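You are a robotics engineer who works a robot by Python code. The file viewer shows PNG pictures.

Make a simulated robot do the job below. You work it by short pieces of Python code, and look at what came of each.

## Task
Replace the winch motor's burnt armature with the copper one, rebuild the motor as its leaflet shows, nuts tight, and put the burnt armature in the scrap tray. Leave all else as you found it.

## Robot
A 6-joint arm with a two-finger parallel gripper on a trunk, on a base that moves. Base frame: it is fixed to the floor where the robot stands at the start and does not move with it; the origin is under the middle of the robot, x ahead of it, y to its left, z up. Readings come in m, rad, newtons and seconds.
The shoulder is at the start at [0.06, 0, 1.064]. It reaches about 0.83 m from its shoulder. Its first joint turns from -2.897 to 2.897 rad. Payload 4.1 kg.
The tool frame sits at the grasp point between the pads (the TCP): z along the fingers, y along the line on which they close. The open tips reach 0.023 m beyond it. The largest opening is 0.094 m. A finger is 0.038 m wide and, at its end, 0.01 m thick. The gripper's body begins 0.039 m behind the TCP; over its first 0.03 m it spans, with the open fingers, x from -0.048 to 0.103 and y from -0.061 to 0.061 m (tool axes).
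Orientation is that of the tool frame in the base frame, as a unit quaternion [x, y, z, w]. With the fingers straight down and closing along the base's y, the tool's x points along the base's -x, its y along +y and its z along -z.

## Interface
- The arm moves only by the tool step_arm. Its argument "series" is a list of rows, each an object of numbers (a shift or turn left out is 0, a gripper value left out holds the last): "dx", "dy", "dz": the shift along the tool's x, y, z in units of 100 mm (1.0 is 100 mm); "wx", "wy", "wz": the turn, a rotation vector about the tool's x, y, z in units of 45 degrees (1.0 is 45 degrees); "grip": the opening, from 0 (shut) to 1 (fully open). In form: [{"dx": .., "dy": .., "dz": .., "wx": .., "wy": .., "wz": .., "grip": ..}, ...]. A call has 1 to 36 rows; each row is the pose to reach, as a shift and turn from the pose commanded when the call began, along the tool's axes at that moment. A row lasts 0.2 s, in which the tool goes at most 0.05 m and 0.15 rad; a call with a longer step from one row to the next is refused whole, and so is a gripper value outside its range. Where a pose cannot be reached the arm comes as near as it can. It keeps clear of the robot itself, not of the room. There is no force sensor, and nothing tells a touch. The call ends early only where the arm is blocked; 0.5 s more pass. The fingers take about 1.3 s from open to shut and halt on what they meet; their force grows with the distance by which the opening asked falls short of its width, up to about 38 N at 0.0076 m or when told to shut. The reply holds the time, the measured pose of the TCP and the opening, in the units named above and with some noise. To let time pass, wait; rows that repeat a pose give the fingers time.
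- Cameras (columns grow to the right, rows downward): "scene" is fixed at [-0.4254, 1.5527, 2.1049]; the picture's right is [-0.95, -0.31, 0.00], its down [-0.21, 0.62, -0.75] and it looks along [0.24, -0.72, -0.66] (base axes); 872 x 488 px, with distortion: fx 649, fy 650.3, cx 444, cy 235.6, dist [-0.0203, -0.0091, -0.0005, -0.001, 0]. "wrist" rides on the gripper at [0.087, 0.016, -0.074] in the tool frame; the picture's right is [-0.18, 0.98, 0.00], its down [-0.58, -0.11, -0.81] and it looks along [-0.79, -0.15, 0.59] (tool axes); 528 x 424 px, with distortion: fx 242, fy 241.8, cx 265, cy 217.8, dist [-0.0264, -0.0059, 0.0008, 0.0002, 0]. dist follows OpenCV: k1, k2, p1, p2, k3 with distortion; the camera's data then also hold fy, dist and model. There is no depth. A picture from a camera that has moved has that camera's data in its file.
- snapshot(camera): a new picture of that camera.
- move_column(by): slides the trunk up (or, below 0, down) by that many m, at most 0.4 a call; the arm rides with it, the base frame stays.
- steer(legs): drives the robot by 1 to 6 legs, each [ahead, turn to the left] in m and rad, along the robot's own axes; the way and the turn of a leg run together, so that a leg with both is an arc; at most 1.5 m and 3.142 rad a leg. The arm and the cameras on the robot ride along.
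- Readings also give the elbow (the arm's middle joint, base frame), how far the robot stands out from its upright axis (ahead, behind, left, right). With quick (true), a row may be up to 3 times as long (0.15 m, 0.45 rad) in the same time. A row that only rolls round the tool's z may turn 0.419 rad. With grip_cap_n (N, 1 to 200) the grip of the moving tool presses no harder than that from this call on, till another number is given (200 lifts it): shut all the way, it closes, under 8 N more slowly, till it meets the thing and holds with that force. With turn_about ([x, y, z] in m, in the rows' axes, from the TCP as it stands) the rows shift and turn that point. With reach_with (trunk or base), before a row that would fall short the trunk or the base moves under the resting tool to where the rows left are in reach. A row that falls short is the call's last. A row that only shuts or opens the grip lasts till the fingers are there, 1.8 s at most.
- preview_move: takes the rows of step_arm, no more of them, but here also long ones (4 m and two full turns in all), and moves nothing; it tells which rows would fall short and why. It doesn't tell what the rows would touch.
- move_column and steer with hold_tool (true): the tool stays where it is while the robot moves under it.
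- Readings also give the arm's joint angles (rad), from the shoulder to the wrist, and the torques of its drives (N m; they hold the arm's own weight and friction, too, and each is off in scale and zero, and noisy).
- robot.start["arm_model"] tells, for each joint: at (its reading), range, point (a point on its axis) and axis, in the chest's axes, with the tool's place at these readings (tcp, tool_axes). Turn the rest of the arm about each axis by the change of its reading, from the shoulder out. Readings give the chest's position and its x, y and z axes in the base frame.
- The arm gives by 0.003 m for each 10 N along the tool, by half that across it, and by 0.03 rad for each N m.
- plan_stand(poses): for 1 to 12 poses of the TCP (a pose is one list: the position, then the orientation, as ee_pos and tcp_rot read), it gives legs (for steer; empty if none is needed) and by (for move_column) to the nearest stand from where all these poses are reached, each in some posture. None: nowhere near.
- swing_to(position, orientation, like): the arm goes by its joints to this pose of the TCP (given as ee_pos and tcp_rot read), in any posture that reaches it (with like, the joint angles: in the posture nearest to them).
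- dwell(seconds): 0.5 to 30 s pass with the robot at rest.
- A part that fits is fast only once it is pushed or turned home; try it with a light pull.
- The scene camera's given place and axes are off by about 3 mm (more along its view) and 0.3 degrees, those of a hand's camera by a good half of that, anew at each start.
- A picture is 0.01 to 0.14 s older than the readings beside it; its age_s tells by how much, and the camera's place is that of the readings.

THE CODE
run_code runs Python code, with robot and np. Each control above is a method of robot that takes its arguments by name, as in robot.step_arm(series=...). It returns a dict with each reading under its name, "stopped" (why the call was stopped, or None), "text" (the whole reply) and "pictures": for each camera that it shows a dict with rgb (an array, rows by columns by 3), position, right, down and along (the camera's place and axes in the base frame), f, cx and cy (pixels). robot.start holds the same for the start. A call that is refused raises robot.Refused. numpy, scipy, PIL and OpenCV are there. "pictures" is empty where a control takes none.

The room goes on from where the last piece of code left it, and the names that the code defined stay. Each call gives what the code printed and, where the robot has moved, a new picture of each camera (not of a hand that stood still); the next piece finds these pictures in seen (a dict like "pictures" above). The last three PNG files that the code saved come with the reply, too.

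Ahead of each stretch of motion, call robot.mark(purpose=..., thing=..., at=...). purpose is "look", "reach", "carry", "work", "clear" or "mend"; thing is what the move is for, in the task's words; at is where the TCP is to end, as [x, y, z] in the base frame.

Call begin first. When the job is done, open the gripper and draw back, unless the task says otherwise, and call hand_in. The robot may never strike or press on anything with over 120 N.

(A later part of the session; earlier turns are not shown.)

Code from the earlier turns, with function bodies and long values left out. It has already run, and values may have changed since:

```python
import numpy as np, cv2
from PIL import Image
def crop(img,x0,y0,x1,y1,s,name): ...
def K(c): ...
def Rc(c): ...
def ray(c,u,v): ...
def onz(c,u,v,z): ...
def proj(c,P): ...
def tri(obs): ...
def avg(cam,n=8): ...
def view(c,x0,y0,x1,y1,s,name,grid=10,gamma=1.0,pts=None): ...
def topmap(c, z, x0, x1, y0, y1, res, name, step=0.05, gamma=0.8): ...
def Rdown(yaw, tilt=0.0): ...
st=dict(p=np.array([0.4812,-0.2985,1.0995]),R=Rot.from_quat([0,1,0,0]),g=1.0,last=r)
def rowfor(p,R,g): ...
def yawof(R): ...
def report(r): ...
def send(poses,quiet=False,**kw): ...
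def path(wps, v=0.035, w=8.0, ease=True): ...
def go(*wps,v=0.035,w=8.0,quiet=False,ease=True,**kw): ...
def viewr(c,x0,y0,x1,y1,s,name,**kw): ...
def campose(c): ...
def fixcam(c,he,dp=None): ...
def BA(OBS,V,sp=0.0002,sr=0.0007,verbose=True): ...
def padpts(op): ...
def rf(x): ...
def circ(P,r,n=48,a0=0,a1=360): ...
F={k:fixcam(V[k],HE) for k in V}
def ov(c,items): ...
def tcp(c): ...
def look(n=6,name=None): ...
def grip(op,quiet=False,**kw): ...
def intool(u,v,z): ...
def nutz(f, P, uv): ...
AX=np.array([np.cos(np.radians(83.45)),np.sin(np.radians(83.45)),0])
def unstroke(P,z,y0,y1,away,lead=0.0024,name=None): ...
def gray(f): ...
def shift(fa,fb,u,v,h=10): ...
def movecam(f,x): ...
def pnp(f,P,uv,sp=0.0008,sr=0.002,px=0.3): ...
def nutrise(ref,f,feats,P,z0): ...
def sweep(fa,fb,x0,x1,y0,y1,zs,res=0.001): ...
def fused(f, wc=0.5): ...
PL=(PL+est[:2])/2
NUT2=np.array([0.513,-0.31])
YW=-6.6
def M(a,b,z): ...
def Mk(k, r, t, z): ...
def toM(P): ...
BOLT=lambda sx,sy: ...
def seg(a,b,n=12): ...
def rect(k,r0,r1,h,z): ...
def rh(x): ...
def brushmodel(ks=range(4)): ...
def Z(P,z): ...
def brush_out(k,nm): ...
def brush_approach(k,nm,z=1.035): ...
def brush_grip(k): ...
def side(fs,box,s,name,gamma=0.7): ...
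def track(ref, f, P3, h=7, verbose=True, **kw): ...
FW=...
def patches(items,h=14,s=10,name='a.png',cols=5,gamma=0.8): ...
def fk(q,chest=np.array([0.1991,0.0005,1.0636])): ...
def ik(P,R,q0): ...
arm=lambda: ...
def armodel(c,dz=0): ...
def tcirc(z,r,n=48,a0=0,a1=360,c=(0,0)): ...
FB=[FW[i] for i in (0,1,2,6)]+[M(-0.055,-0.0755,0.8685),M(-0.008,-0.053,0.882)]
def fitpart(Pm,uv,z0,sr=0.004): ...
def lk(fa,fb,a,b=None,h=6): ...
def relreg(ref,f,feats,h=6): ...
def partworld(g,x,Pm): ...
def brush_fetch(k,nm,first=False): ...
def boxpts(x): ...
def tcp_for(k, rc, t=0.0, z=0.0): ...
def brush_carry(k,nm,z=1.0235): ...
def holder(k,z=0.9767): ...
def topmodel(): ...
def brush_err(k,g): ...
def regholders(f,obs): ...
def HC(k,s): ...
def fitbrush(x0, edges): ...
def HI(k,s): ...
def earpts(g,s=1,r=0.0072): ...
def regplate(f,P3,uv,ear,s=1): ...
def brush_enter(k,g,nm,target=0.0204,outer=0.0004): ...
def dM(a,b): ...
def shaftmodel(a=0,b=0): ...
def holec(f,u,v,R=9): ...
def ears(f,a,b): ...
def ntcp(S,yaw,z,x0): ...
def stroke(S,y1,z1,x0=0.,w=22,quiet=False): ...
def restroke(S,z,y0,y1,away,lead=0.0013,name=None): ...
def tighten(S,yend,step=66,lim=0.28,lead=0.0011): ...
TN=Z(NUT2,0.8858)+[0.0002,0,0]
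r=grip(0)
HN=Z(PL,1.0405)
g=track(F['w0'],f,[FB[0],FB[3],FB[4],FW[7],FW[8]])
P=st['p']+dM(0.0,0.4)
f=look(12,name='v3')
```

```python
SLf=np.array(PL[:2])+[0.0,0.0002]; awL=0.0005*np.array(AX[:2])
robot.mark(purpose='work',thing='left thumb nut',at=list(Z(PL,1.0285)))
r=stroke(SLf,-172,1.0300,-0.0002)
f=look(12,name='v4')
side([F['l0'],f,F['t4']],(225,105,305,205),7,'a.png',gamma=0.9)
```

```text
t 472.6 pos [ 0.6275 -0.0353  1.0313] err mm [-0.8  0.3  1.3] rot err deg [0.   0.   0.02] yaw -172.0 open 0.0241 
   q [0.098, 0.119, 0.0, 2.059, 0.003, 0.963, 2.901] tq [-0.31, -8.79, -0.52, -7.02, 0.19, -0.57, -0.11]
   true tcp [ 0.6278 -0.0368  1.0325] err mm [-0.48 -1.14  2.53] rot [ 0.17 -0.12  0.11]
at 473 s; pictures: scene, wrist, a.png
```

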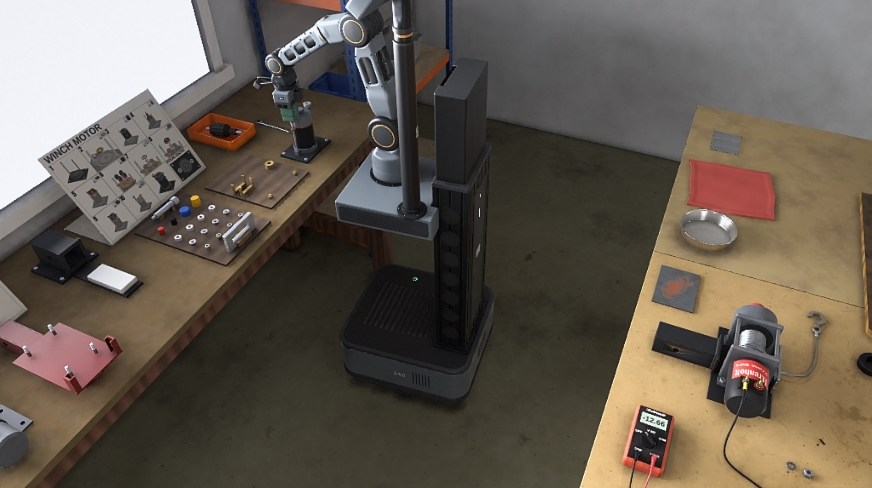

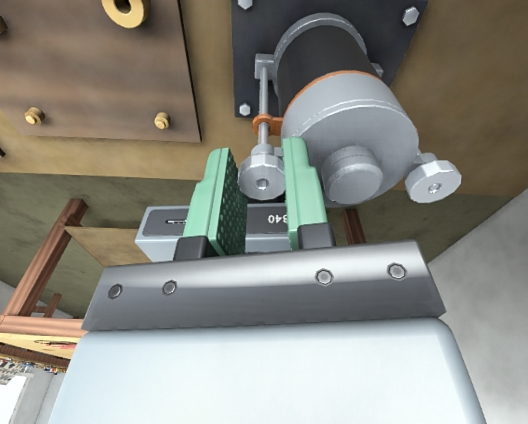

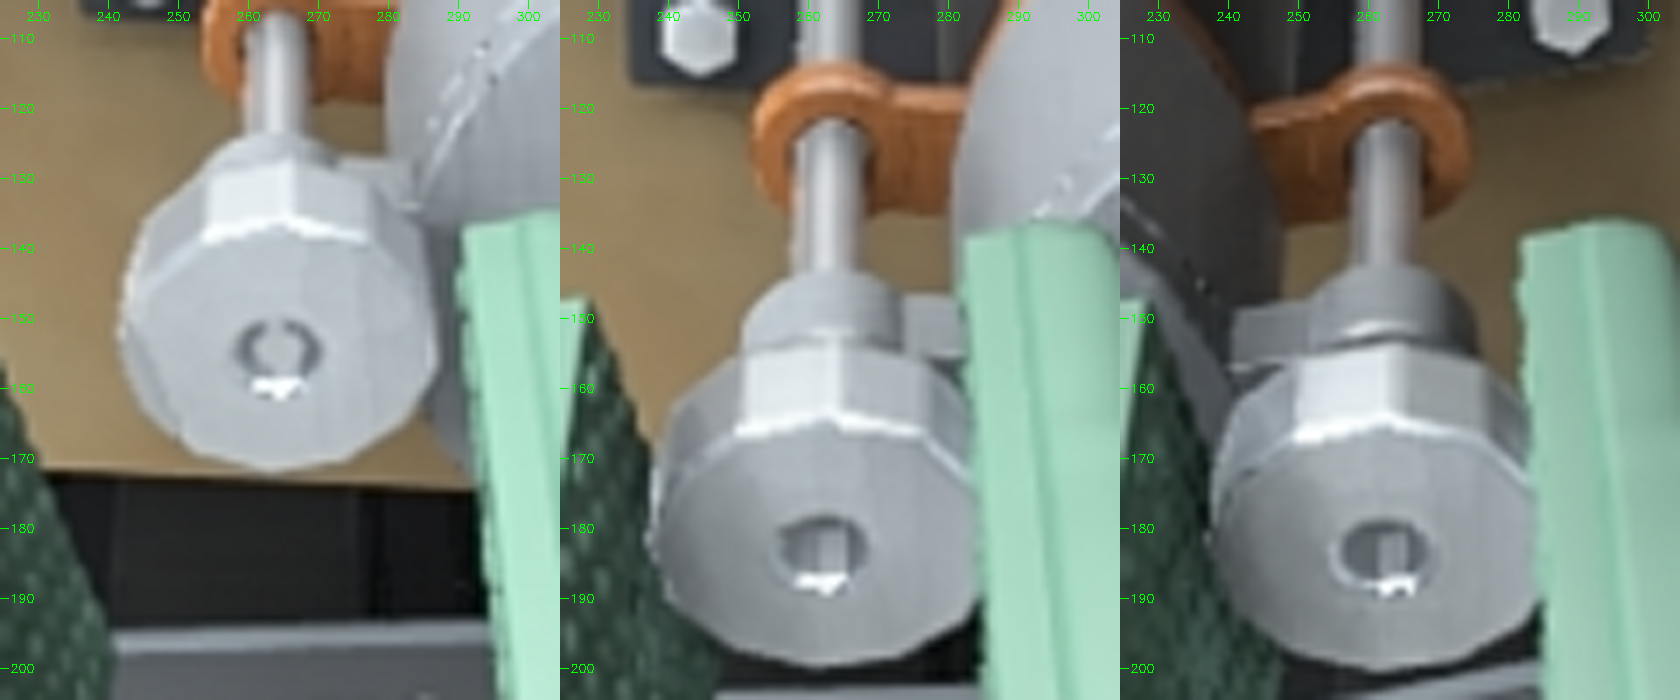

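```python
SLf=np.array(PL[:2])+[-0.0001,0.0]
f=restroke(SLf,1.0310,158,-172,awL,name='v5')
f=restroke(SLf,1.0301,158,-172,awL,name='v6')
side([F['v4'],F['v5'],f],(225,105,305,205),7,'a.png',gamma=0.9)
side([F['t6'],F['t7'],F['t9']],(225,105,305,205),7,'b.png',gamma=0.9)
```

```text
grip 0.0243 [0.6283, -0.0352, 1.0306] [0.08, -9.61, -0.41, -6.79, -0.03, -0.07, -0.12]
t 482.2 pos [ 0.6286 -0.0356  1.0292] err mm [ 0.6  0.3 -0.5] rot err deg [ 0.02 -0.23 -0.09] yaw -172.1 open 0.0243 
   q [0.098, 0.119, 0.0, 2.061, 0.002, 0.958, 2.904] tq [1.09, -9.11, -0.33, -6.25, -0.24, 0.69, -0.15]
   true tcp [ 0.6271 -0.036   1.0304] err mm [-0.84 -0.1   0.7 ] rot [ 0.07 -0.07 -0.05]
grip 0.0242 [0.629, -0.0364, 1.03] [0.3, -9.56, -0.52, -6.75, -0.03, 0.01, -0.13]
t 492.1 pos [ 0.6288 -0.0356  1.0294] err mm [0.8 0.3 0.6] rot err deg [-0.01  0.11 -0.09] yaw -172.1 open 0.0242 
   q [0.099, 0.122, 0.0, 2.058, 0.002, 0.962, 2.904] tq [1.84, -8.43, -0.61, -5.46, -0.48, 0.08, -0.12]
   true tcp [ 0.6279 -0.0349  1.0308] err mm [-0.05  1.    1.96] rot [ 0.2   0.1  -0.07]
at 492 s; pictures: scene, wrist, a.png, b.png
```

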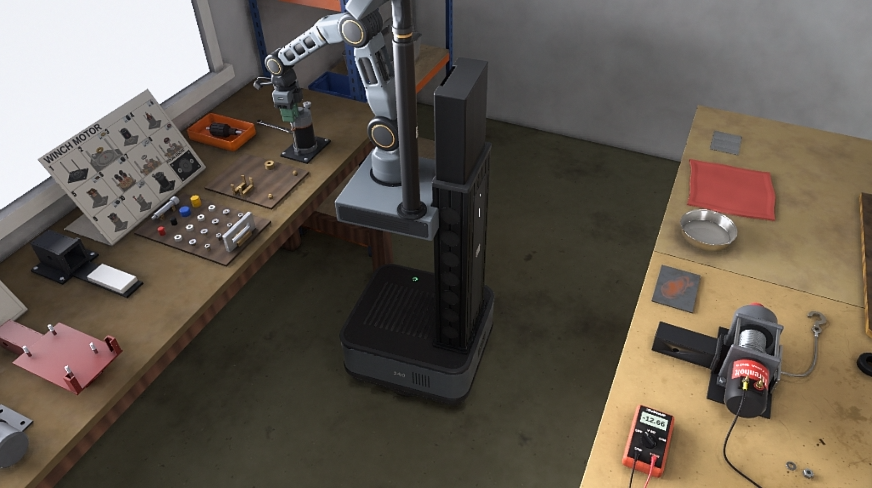

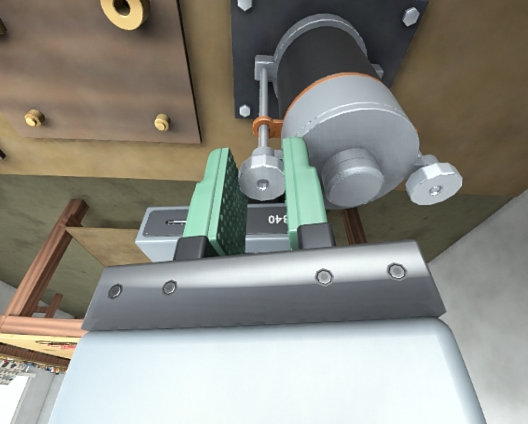

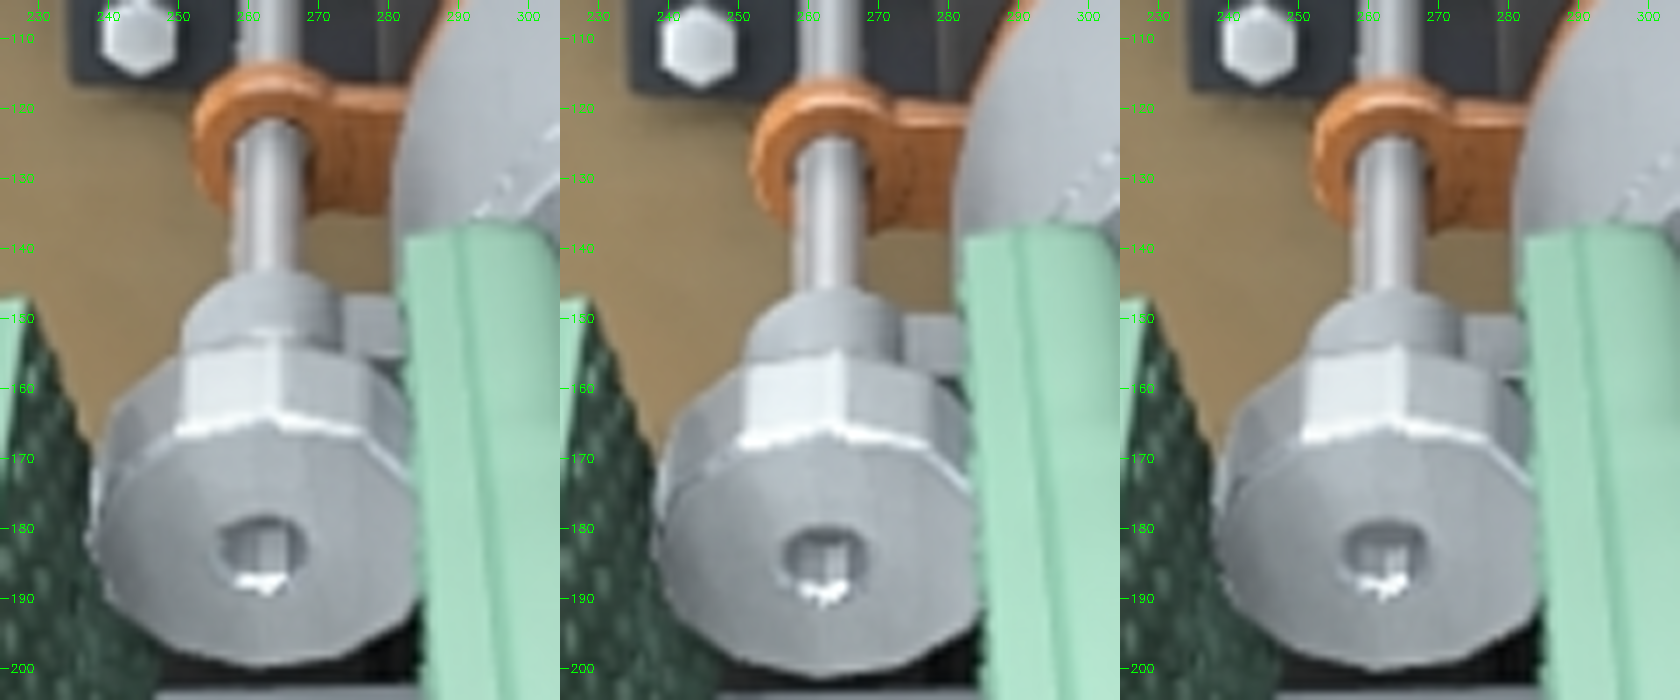

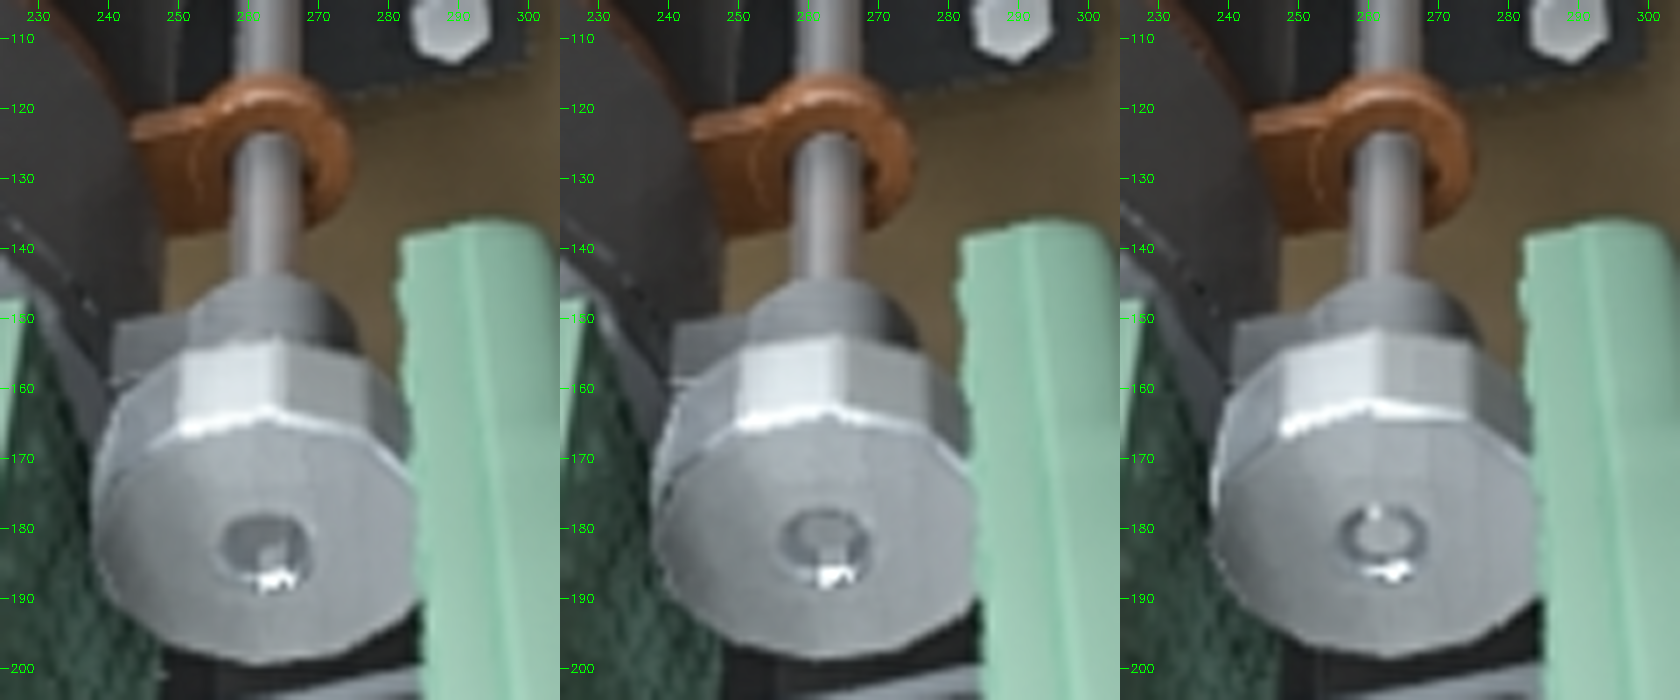

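```python
f=restroke(SLf,1.0294,158,-172,awL,lead=0.0011,name='v7')
side([F['v6'],f,F['t7']],(225,105,305,205),7,'a.png',gamma=0.9)
side([F['v6'],f,F['t7']],(248,168,276,194),19,'b.png',gamma=1.2)
```

```text
grip 0.0238 [0.6297, -0.035, 1.0288] [0.27, -10.14, -0.52, -6.59, 0.18, -0.24, -0.12]
t 501.7 pos [ 0.6268 -0.0363  1.0295] err mm [-1.2 -0.4  1.2] rot err deg [0.   0.   0.02] yaw -172.0 open 0.0238 
   q [0.098, 0.122, 0.0, 2.061, 0.0, 0.958, 2.906] tq [1.48, -9.3, -0.47, -7.05, -0.38, -0.25, -0.09]
   true tcp [ 0.6276 -0.0348  1.0302] err mm [-0.39  1.03  1.87] rot [ 0.09  0.05 -0.08]
at 504 s; pictures: scene, wrist, a.png, b.png
```

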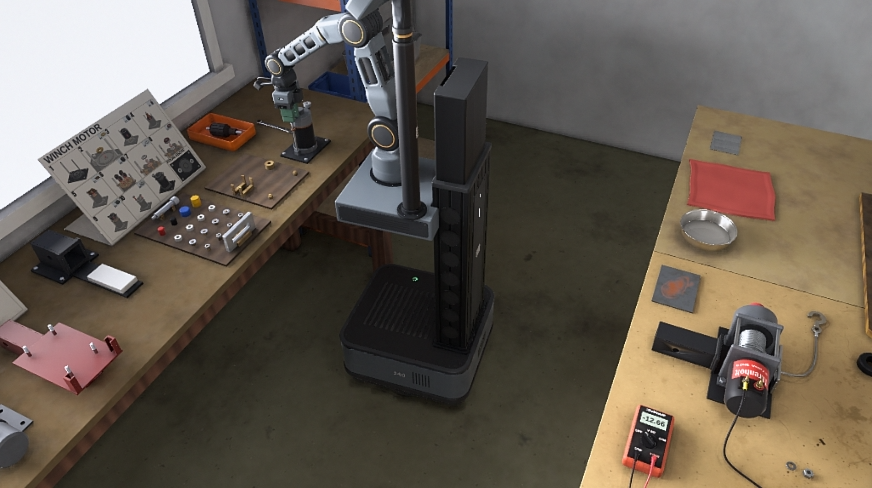

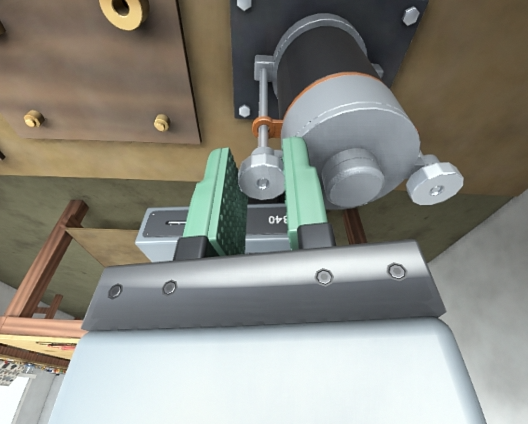

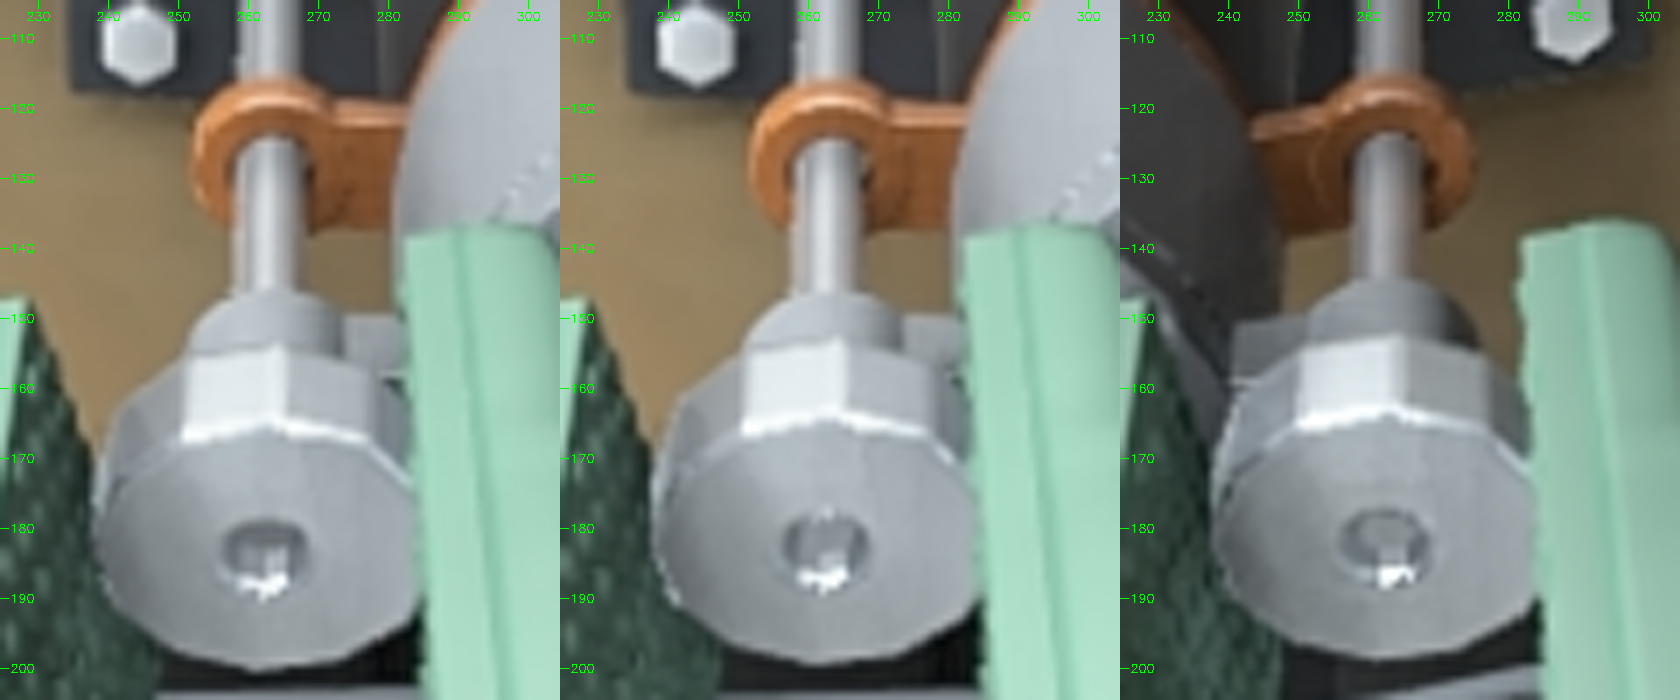

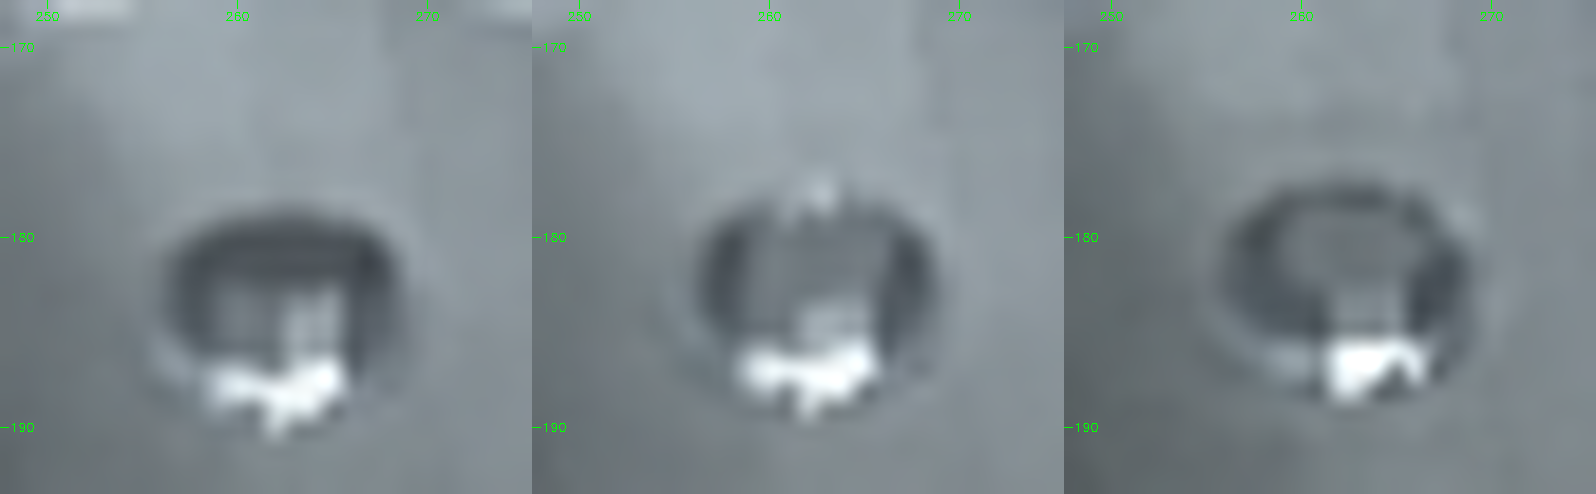

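```python
f=restroke(SLf,1.0286,158,None,awL,name='v8')
done=tighten(SLf,26,step=132)
if not done: done=tighten(SLf,-172,step=66)
f=look(10,name='v9'); print(done)
side([F['v8'],f,F['t9']],(225,105,305,205),7,'a.png',gamma=0.9)
```

```text
grip 0.0242 [0.6279, -0.0366, 1.0294] [1.11, -9.42, -0.62, -6.85, -0.28, 0.09, -0.16]
   true tcp [ 0.6278 -0.0364  1.0297] err mm [-0.13 -0.52  1.13] rot [-0.2   0.08 -0.13]
yaw 26 err 0.13 tq [-0.06, -9.7, -0.47, -7.52, 0.17, -0.5, -0.05] open 0.0239 z 1.0279 None
yaw -40.0 err 0.12 tq [0.95, -9.15, -0.69, -7.91, 0.01, -0.51, -0.15] open 0.0239 z 1.0278 None
yaw -106.0 err 0.47 tq [2.36, -10.17, -0.41, -7.11, -0.55, -0.52, 0.22] open 0.0241 z 1.0277 None
   true tcp [ 0.6278 -0.0354  1.028 ] err mm [-0.21  0.45  0.3 ] rot [0.3  0.2  0.59]
True
at 519 s; pictures: scene, wrist, a.png
```

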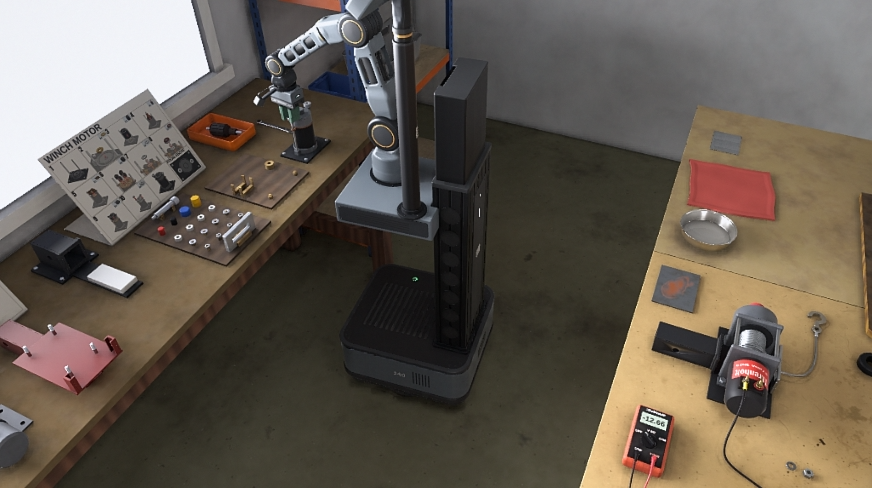

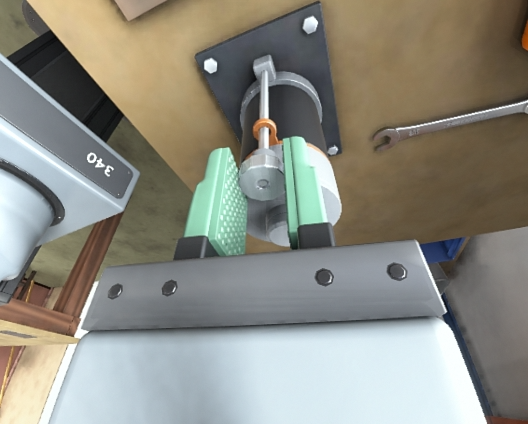

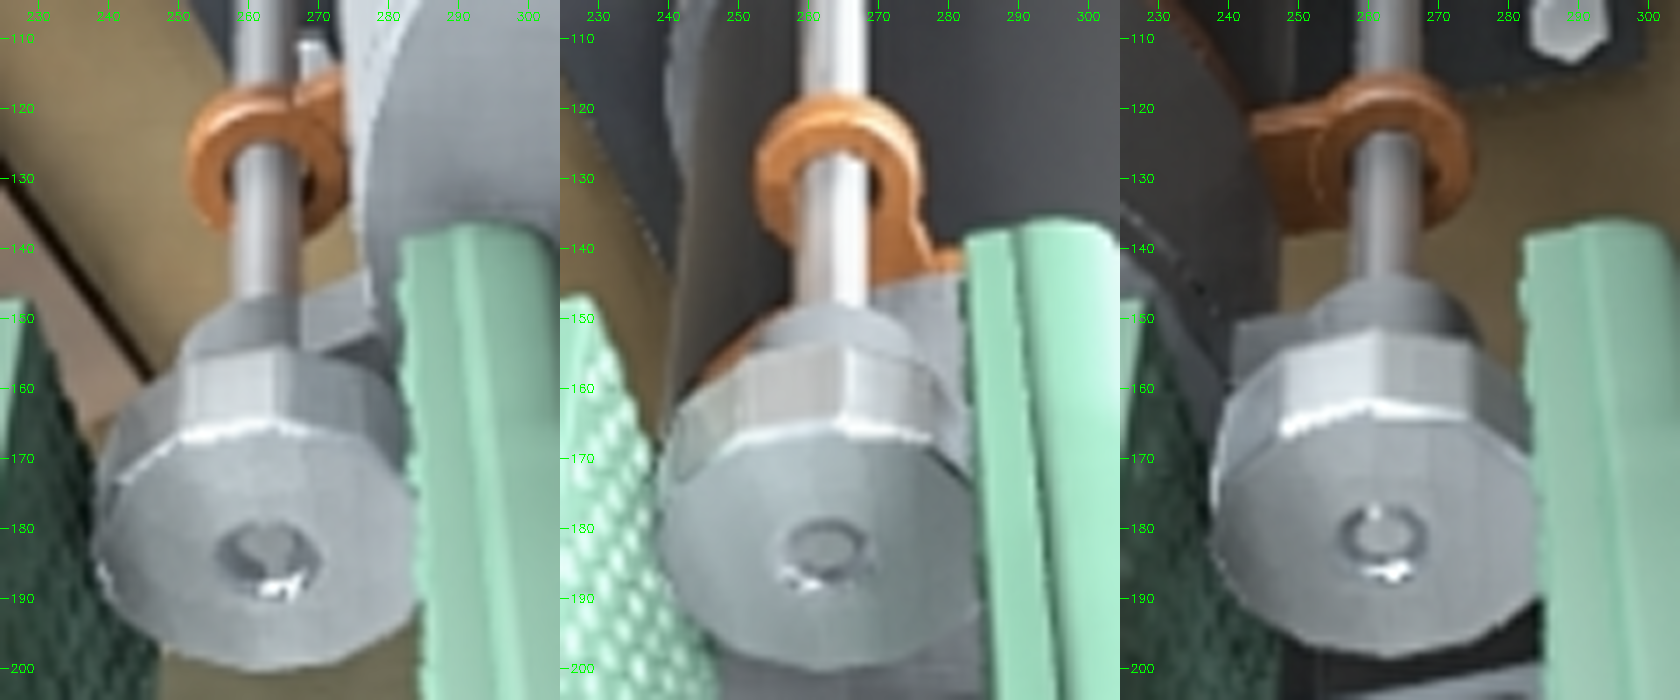

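```python
ims=[f]
for y in (-113,-120):
    r=go((st['p'],y),w=7,ease=False)
    ims.append(look(8))
side(ims,(228,130,298,205),8,'a.png',gamma=0.9)
```

```text
t 519.1 pos [ 0.6278 -0.0342  1.0276] err mm [-0.2  1.7 -0.1] rot err deg [0.1  0.06 0.41] yaw -112.6 open 0.0241 
   q [0.099, 0.124, 0.0, 2.061, 0.005, 0.956, 1.864] tq [1.81, -9.84, -0.38, -6.9, -0.25, -0.41, 0.2]
   true tcp [ 0.6278 -0.0347  1.0276] err mm [-0.19  1.16 -0.13] rot [0.19 0.05 0.37]
t 519.6 pos [ 0.6279 -0.0343  1.0276] err mm [-0.1  1.6 -0.1] rot err deg [ 0.31 -0.08  0.41] yaw -119.6 open 0.0241 
   q [0.099, 0.124, 0.0, 2.061, 0.005, 0.956, 1.986] tq [1.62, -9.91, -0.51, -6.99, -0.3, -0.57, 0.19]
   true tcp [ 0.6294 -0.0366  1.0272] err mm [ 1.45 -0.76 -0.52] rot [0.25 0.19 0.35]
at 520 s; pictures: scene, wrist, a.png
```

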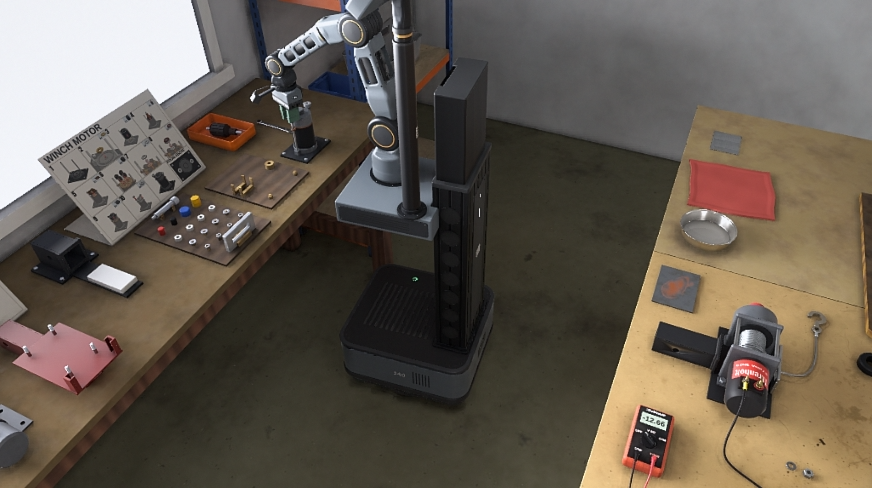

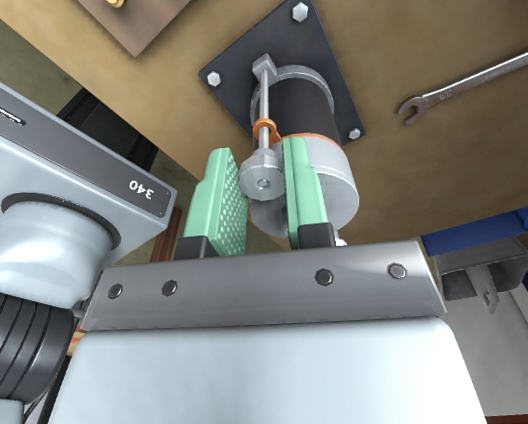

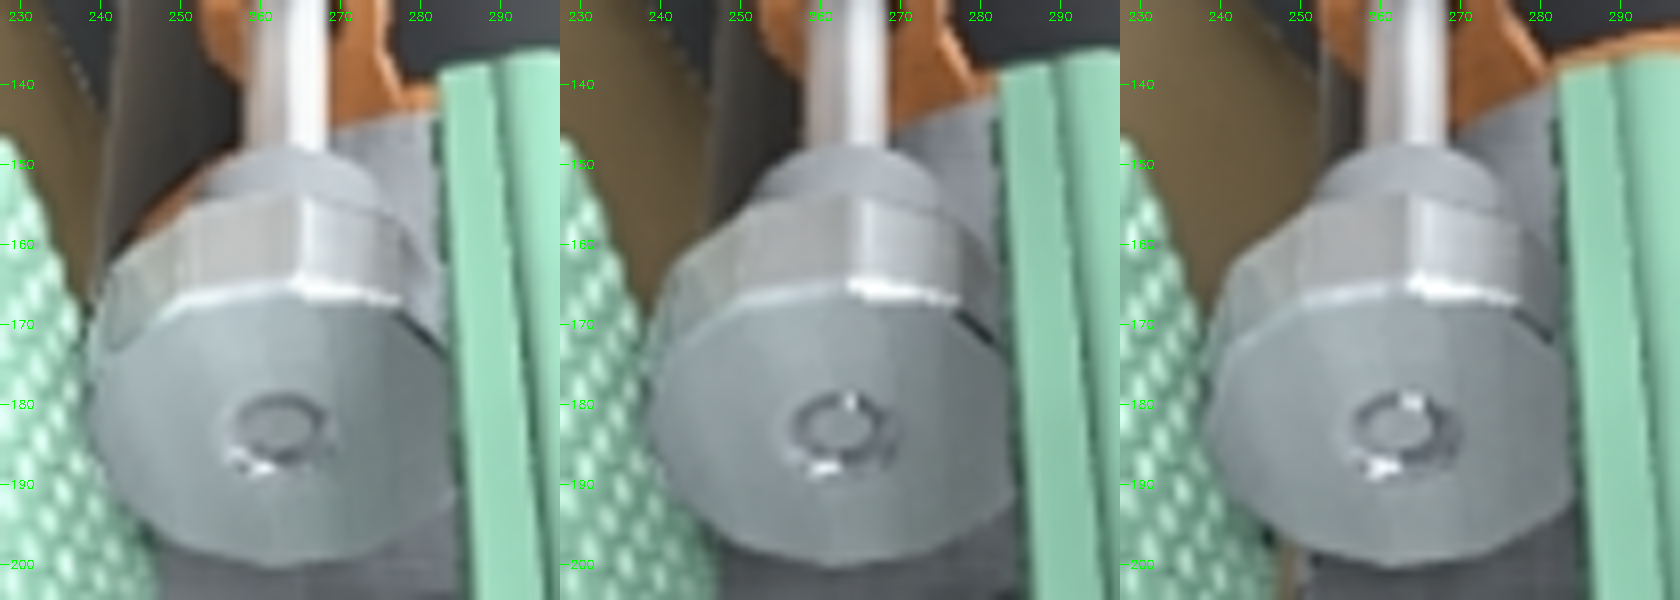

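```python
ims=[ims[-1]]
for y in (-134,-148):
    r=go((st['p'],y),w=7,ease=False)
    ims.append(look(8))
side(ims,(228,130,298,205),8,'a.png',gamma=0.9)
```

```text
t 520.3 pos [ 0.628  -0.0344  1.0276] err mm [ 0.   1.5 -0.1] rot err deg [ 0.26 -0.02  0.92] yaw -133.1 open 0.0241 
   q [0.099, 0.124, 0.0, 2.061, 0.007, 0.955, 2.22] tq [1.57, -9.84, -0.7, -6.99, -0.19, -0.24, 0.28]
   true tcp [ 0.6286 -0.0359  1.0285] err mm [ 0.6  -0.03  0.8 ] rot [0.26 0.05 0.91]
t 521.0 pos [ 0.6279 -0.0346  1.0275] err mm [-0.1  1.3 -0.2] rot err deg [0.11 0.03 0.74] yaw -147.3 open 0.0242 
   q [0.099, 0.124, 0.0, 2.061, 0.003, 0.955, 2.468] tq [1.89, -9.59, -0.35, -7.39, -0.08, -0.28, 0.31]
   true tcp [ 0.6267 -0.0367  1.0272] err mm [-1.26 -0.86 -0.53] rot [0.13 0.04 0.8 ]
at 521 s; pictures: scene, wrist, a.png
```

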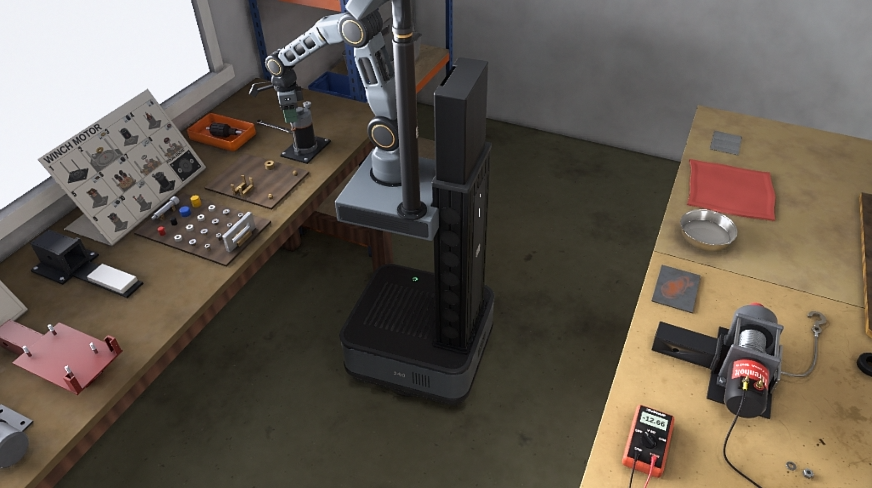

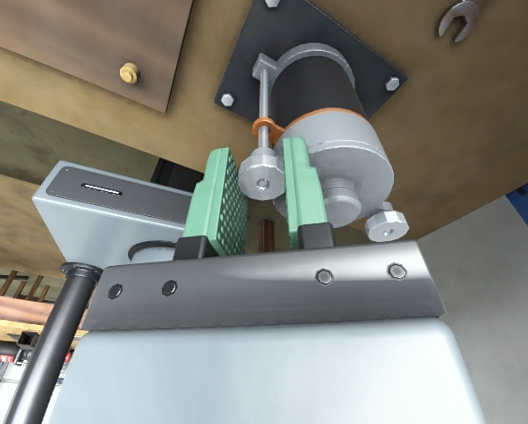

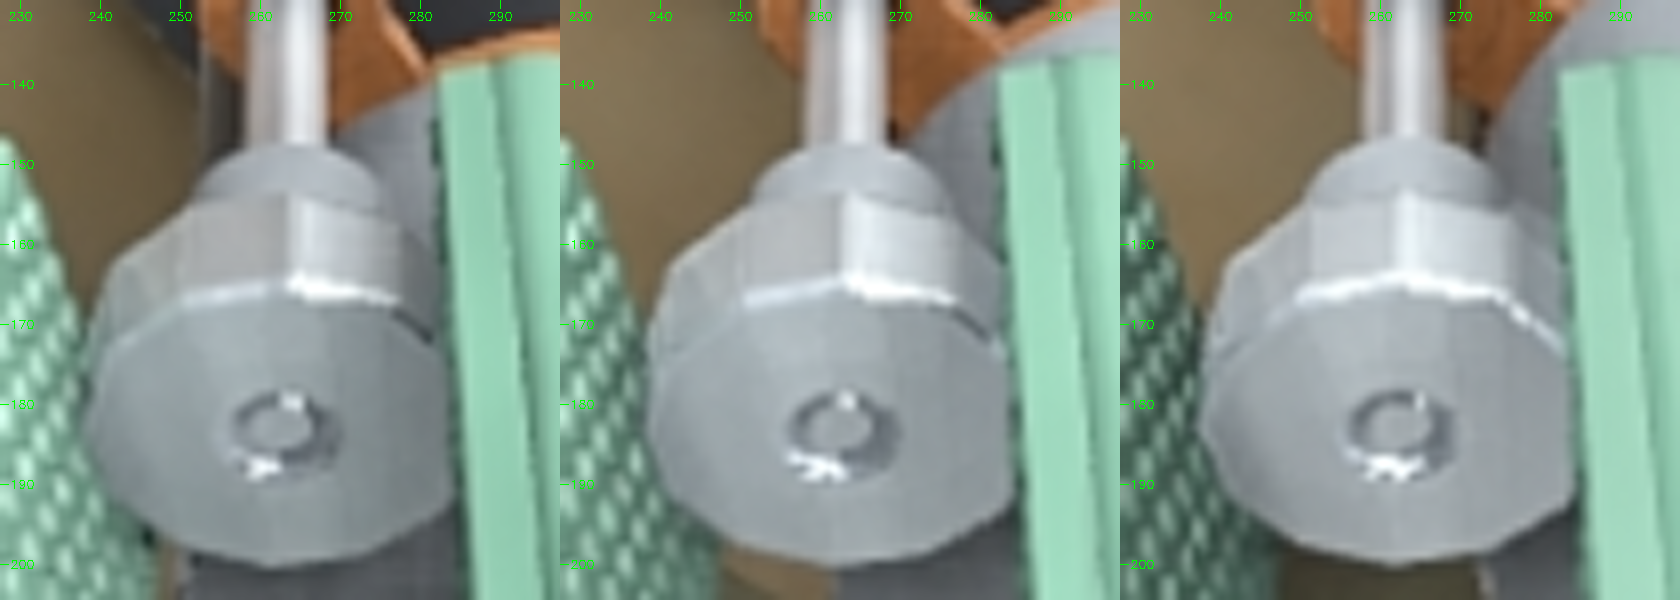

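```python
ims=[ims[-1]]
for y in (-160,-172):
    r=go((st['p'],y),w=6,ease=False)
    ims.append(look(8))
side(ims,(228,130,298,205),8,'a.png',gamma=0.9)
side([F['n1a'],F['t9'],ims[-1]],(248,168,276,194),19,'b.png',gamma=1.2)
```

```text
t 521.8 pos [ 0.6273 -0.0366  1.0287] err mm [-0.7 -0.7  1. ] rot err deg [0.34 0.06 0.85] yaw -159.2 open 0.0244 
   q [0.101, 0.124, 0.0, 2.063, 0.005, 0.956, 2.674] tq [1.92, -10.03, -0.55, -7.2, 0.02, -0.52, 0.33]
   true tcp [ 0.6274 -0.0378  1.0277] err mm [-0.54 -1.93 -0.04] rot [0.35 0.18 0.88]
t 522.5 pos [ 0.6276 -0.0365  1.0287] err mm [-0.4 -0.6  1. ] rot err deg [-0.01  0.11  0.26] yaw -171.7 open 0.025 
   q [0.099, 0.124, 0.0, 2.061, 0.002, 0.956, 2.896] tq [2.07, -10.04, -0.52, -6.72, -0.25, -0.22, 0.14]
   true tcp [ 0.6275 -0.0372  1.0293] err mm [-0.51 -1.36  1.58] rot [0.18 0.13 0.41]
at 522 s; pictures: scene, wrist, a.png, b.png
```

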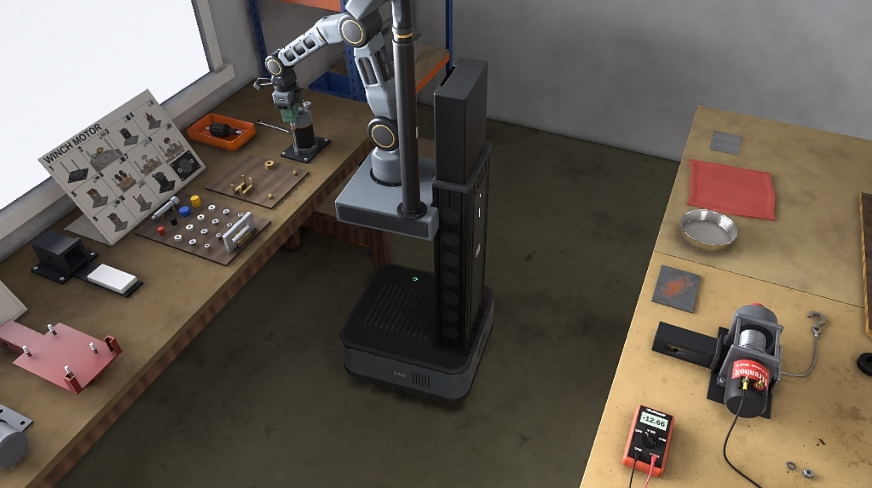

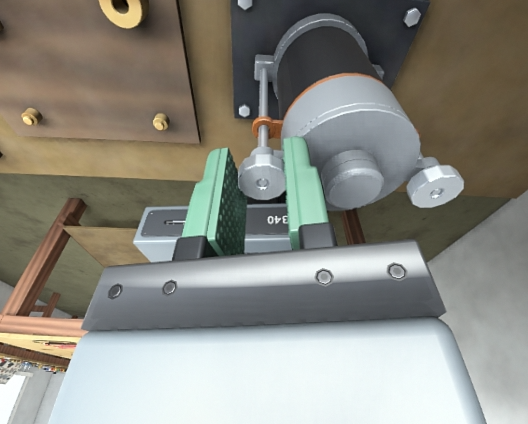

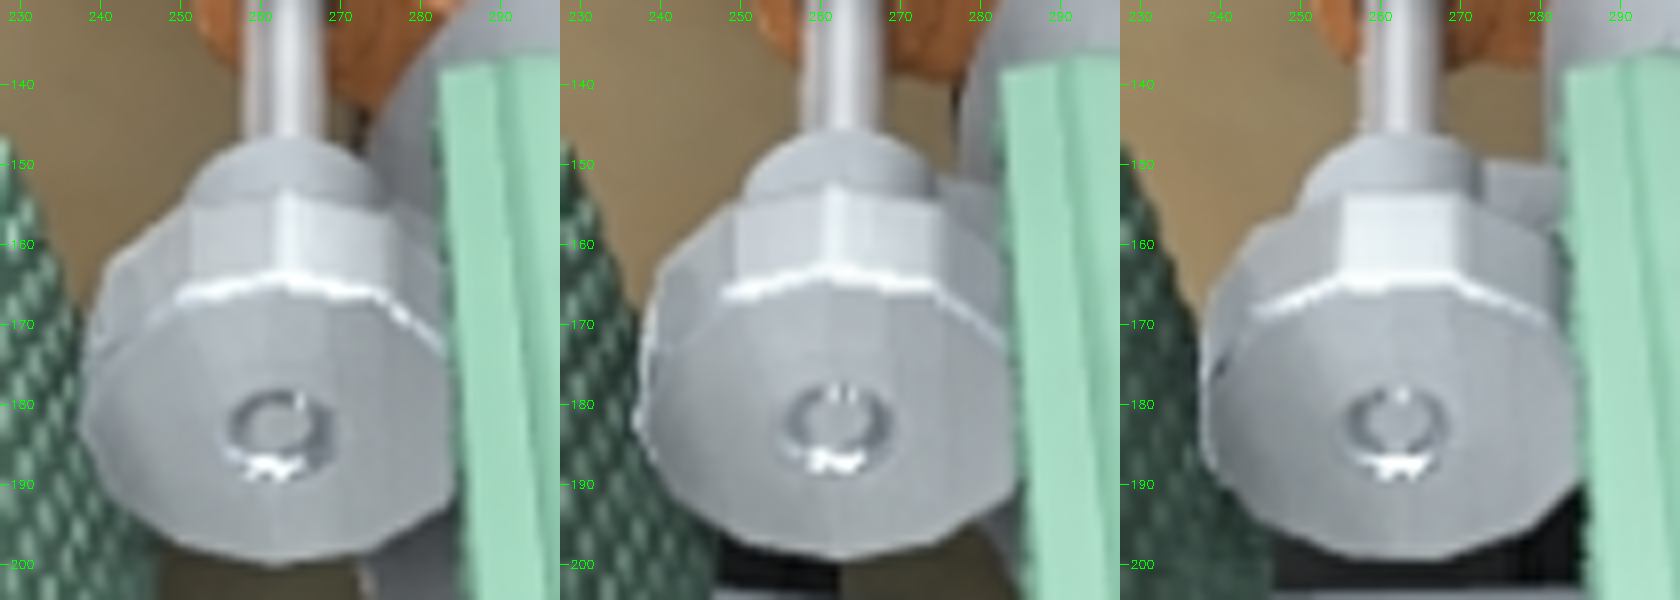

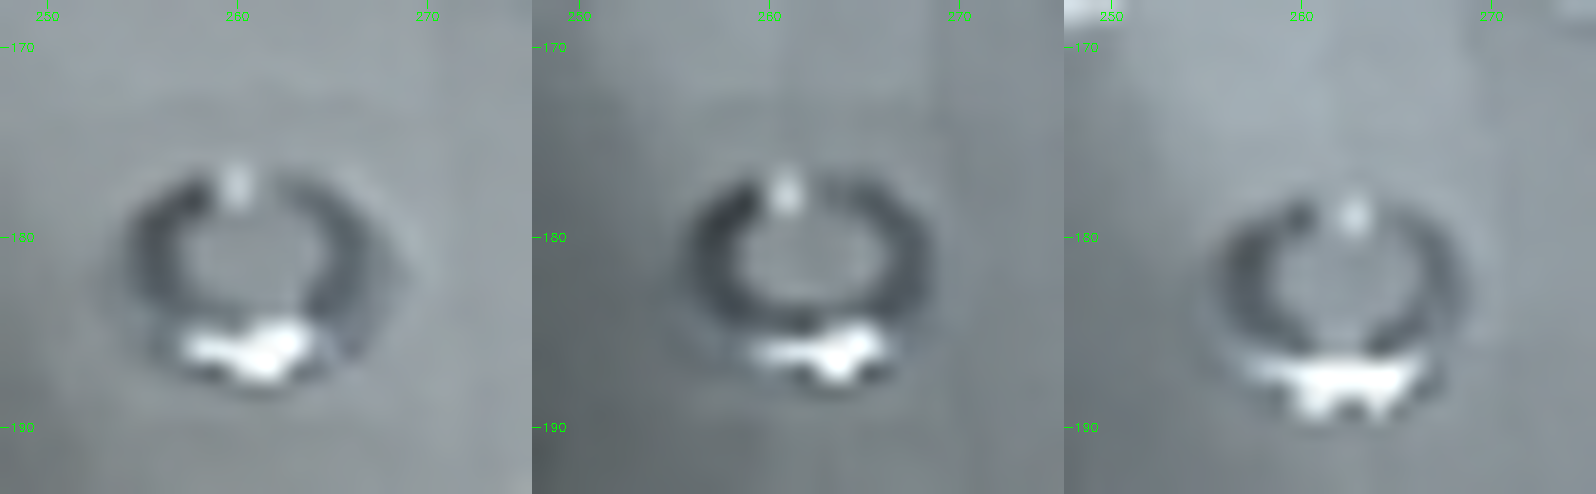

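```python
P=st['p'].copy(); E=np.array([0.585,-0.02,1.16])
robot.mark(purpose='clear',thing='left thumb nut',at=list(E))
grip(0.030,quiet=True)
go((Z(P,1.055),None,0,0.030),(Z(0.8*P+0.2*E,1.11),None,0,0.06),(E,None,0,0.094))
f=look(12,name='end')
s=avg('scene',10)
view(f,150,0,450,200,4.5,'a.png',grid=20,gamma=0.8)
s0=robot.start['pictures']['scene']
ims=[]
for q in (s0,s):
    view(q,170,80,390,230,3.7,'tmp.png',grid=20,gamma=0.7); ims.append(np.array(Image.open('tmp.png')))
import os; os.remove('tmp.png')
Image.fromarray(np.concatenate(ims,1)).save('b.png')
d=np.abs(cv2.GaussianBlur(s['rgb'],(0,0),1).astype(float)-cv2.GaussianBlur(s0['rgb'],(0,0),1).astype(float)).max(2)
Image.fromarray(cv2.resize(np.clip(d*4,0,255).astype(np.uint8),None,fx=1.6,fy=1.6)).save('c.png')
```

```text
t 525.0 pos [ 0.5843 -0.0203  1.1599] err mm [-0.7 -0.3 -0.1] rot err deg [-0.12  0.11  0.15] yaw -171.9 open 0.0934 
   q [0.063, -0.148, 0.0, 1.948, -0.002, 1.344, 2.937] tq [0.73, -6.12, -0.6, -7.87, 0.05, 0.02, -0.19]
   true tcp [ 0.5839 -0.0204  1.159 ] err mm [-1.05 -0.37 -0.98] rot [-0.04  0.22  0.26]
at 525 s; pictures: scene, wrist, a.png, b.png, c.png
```

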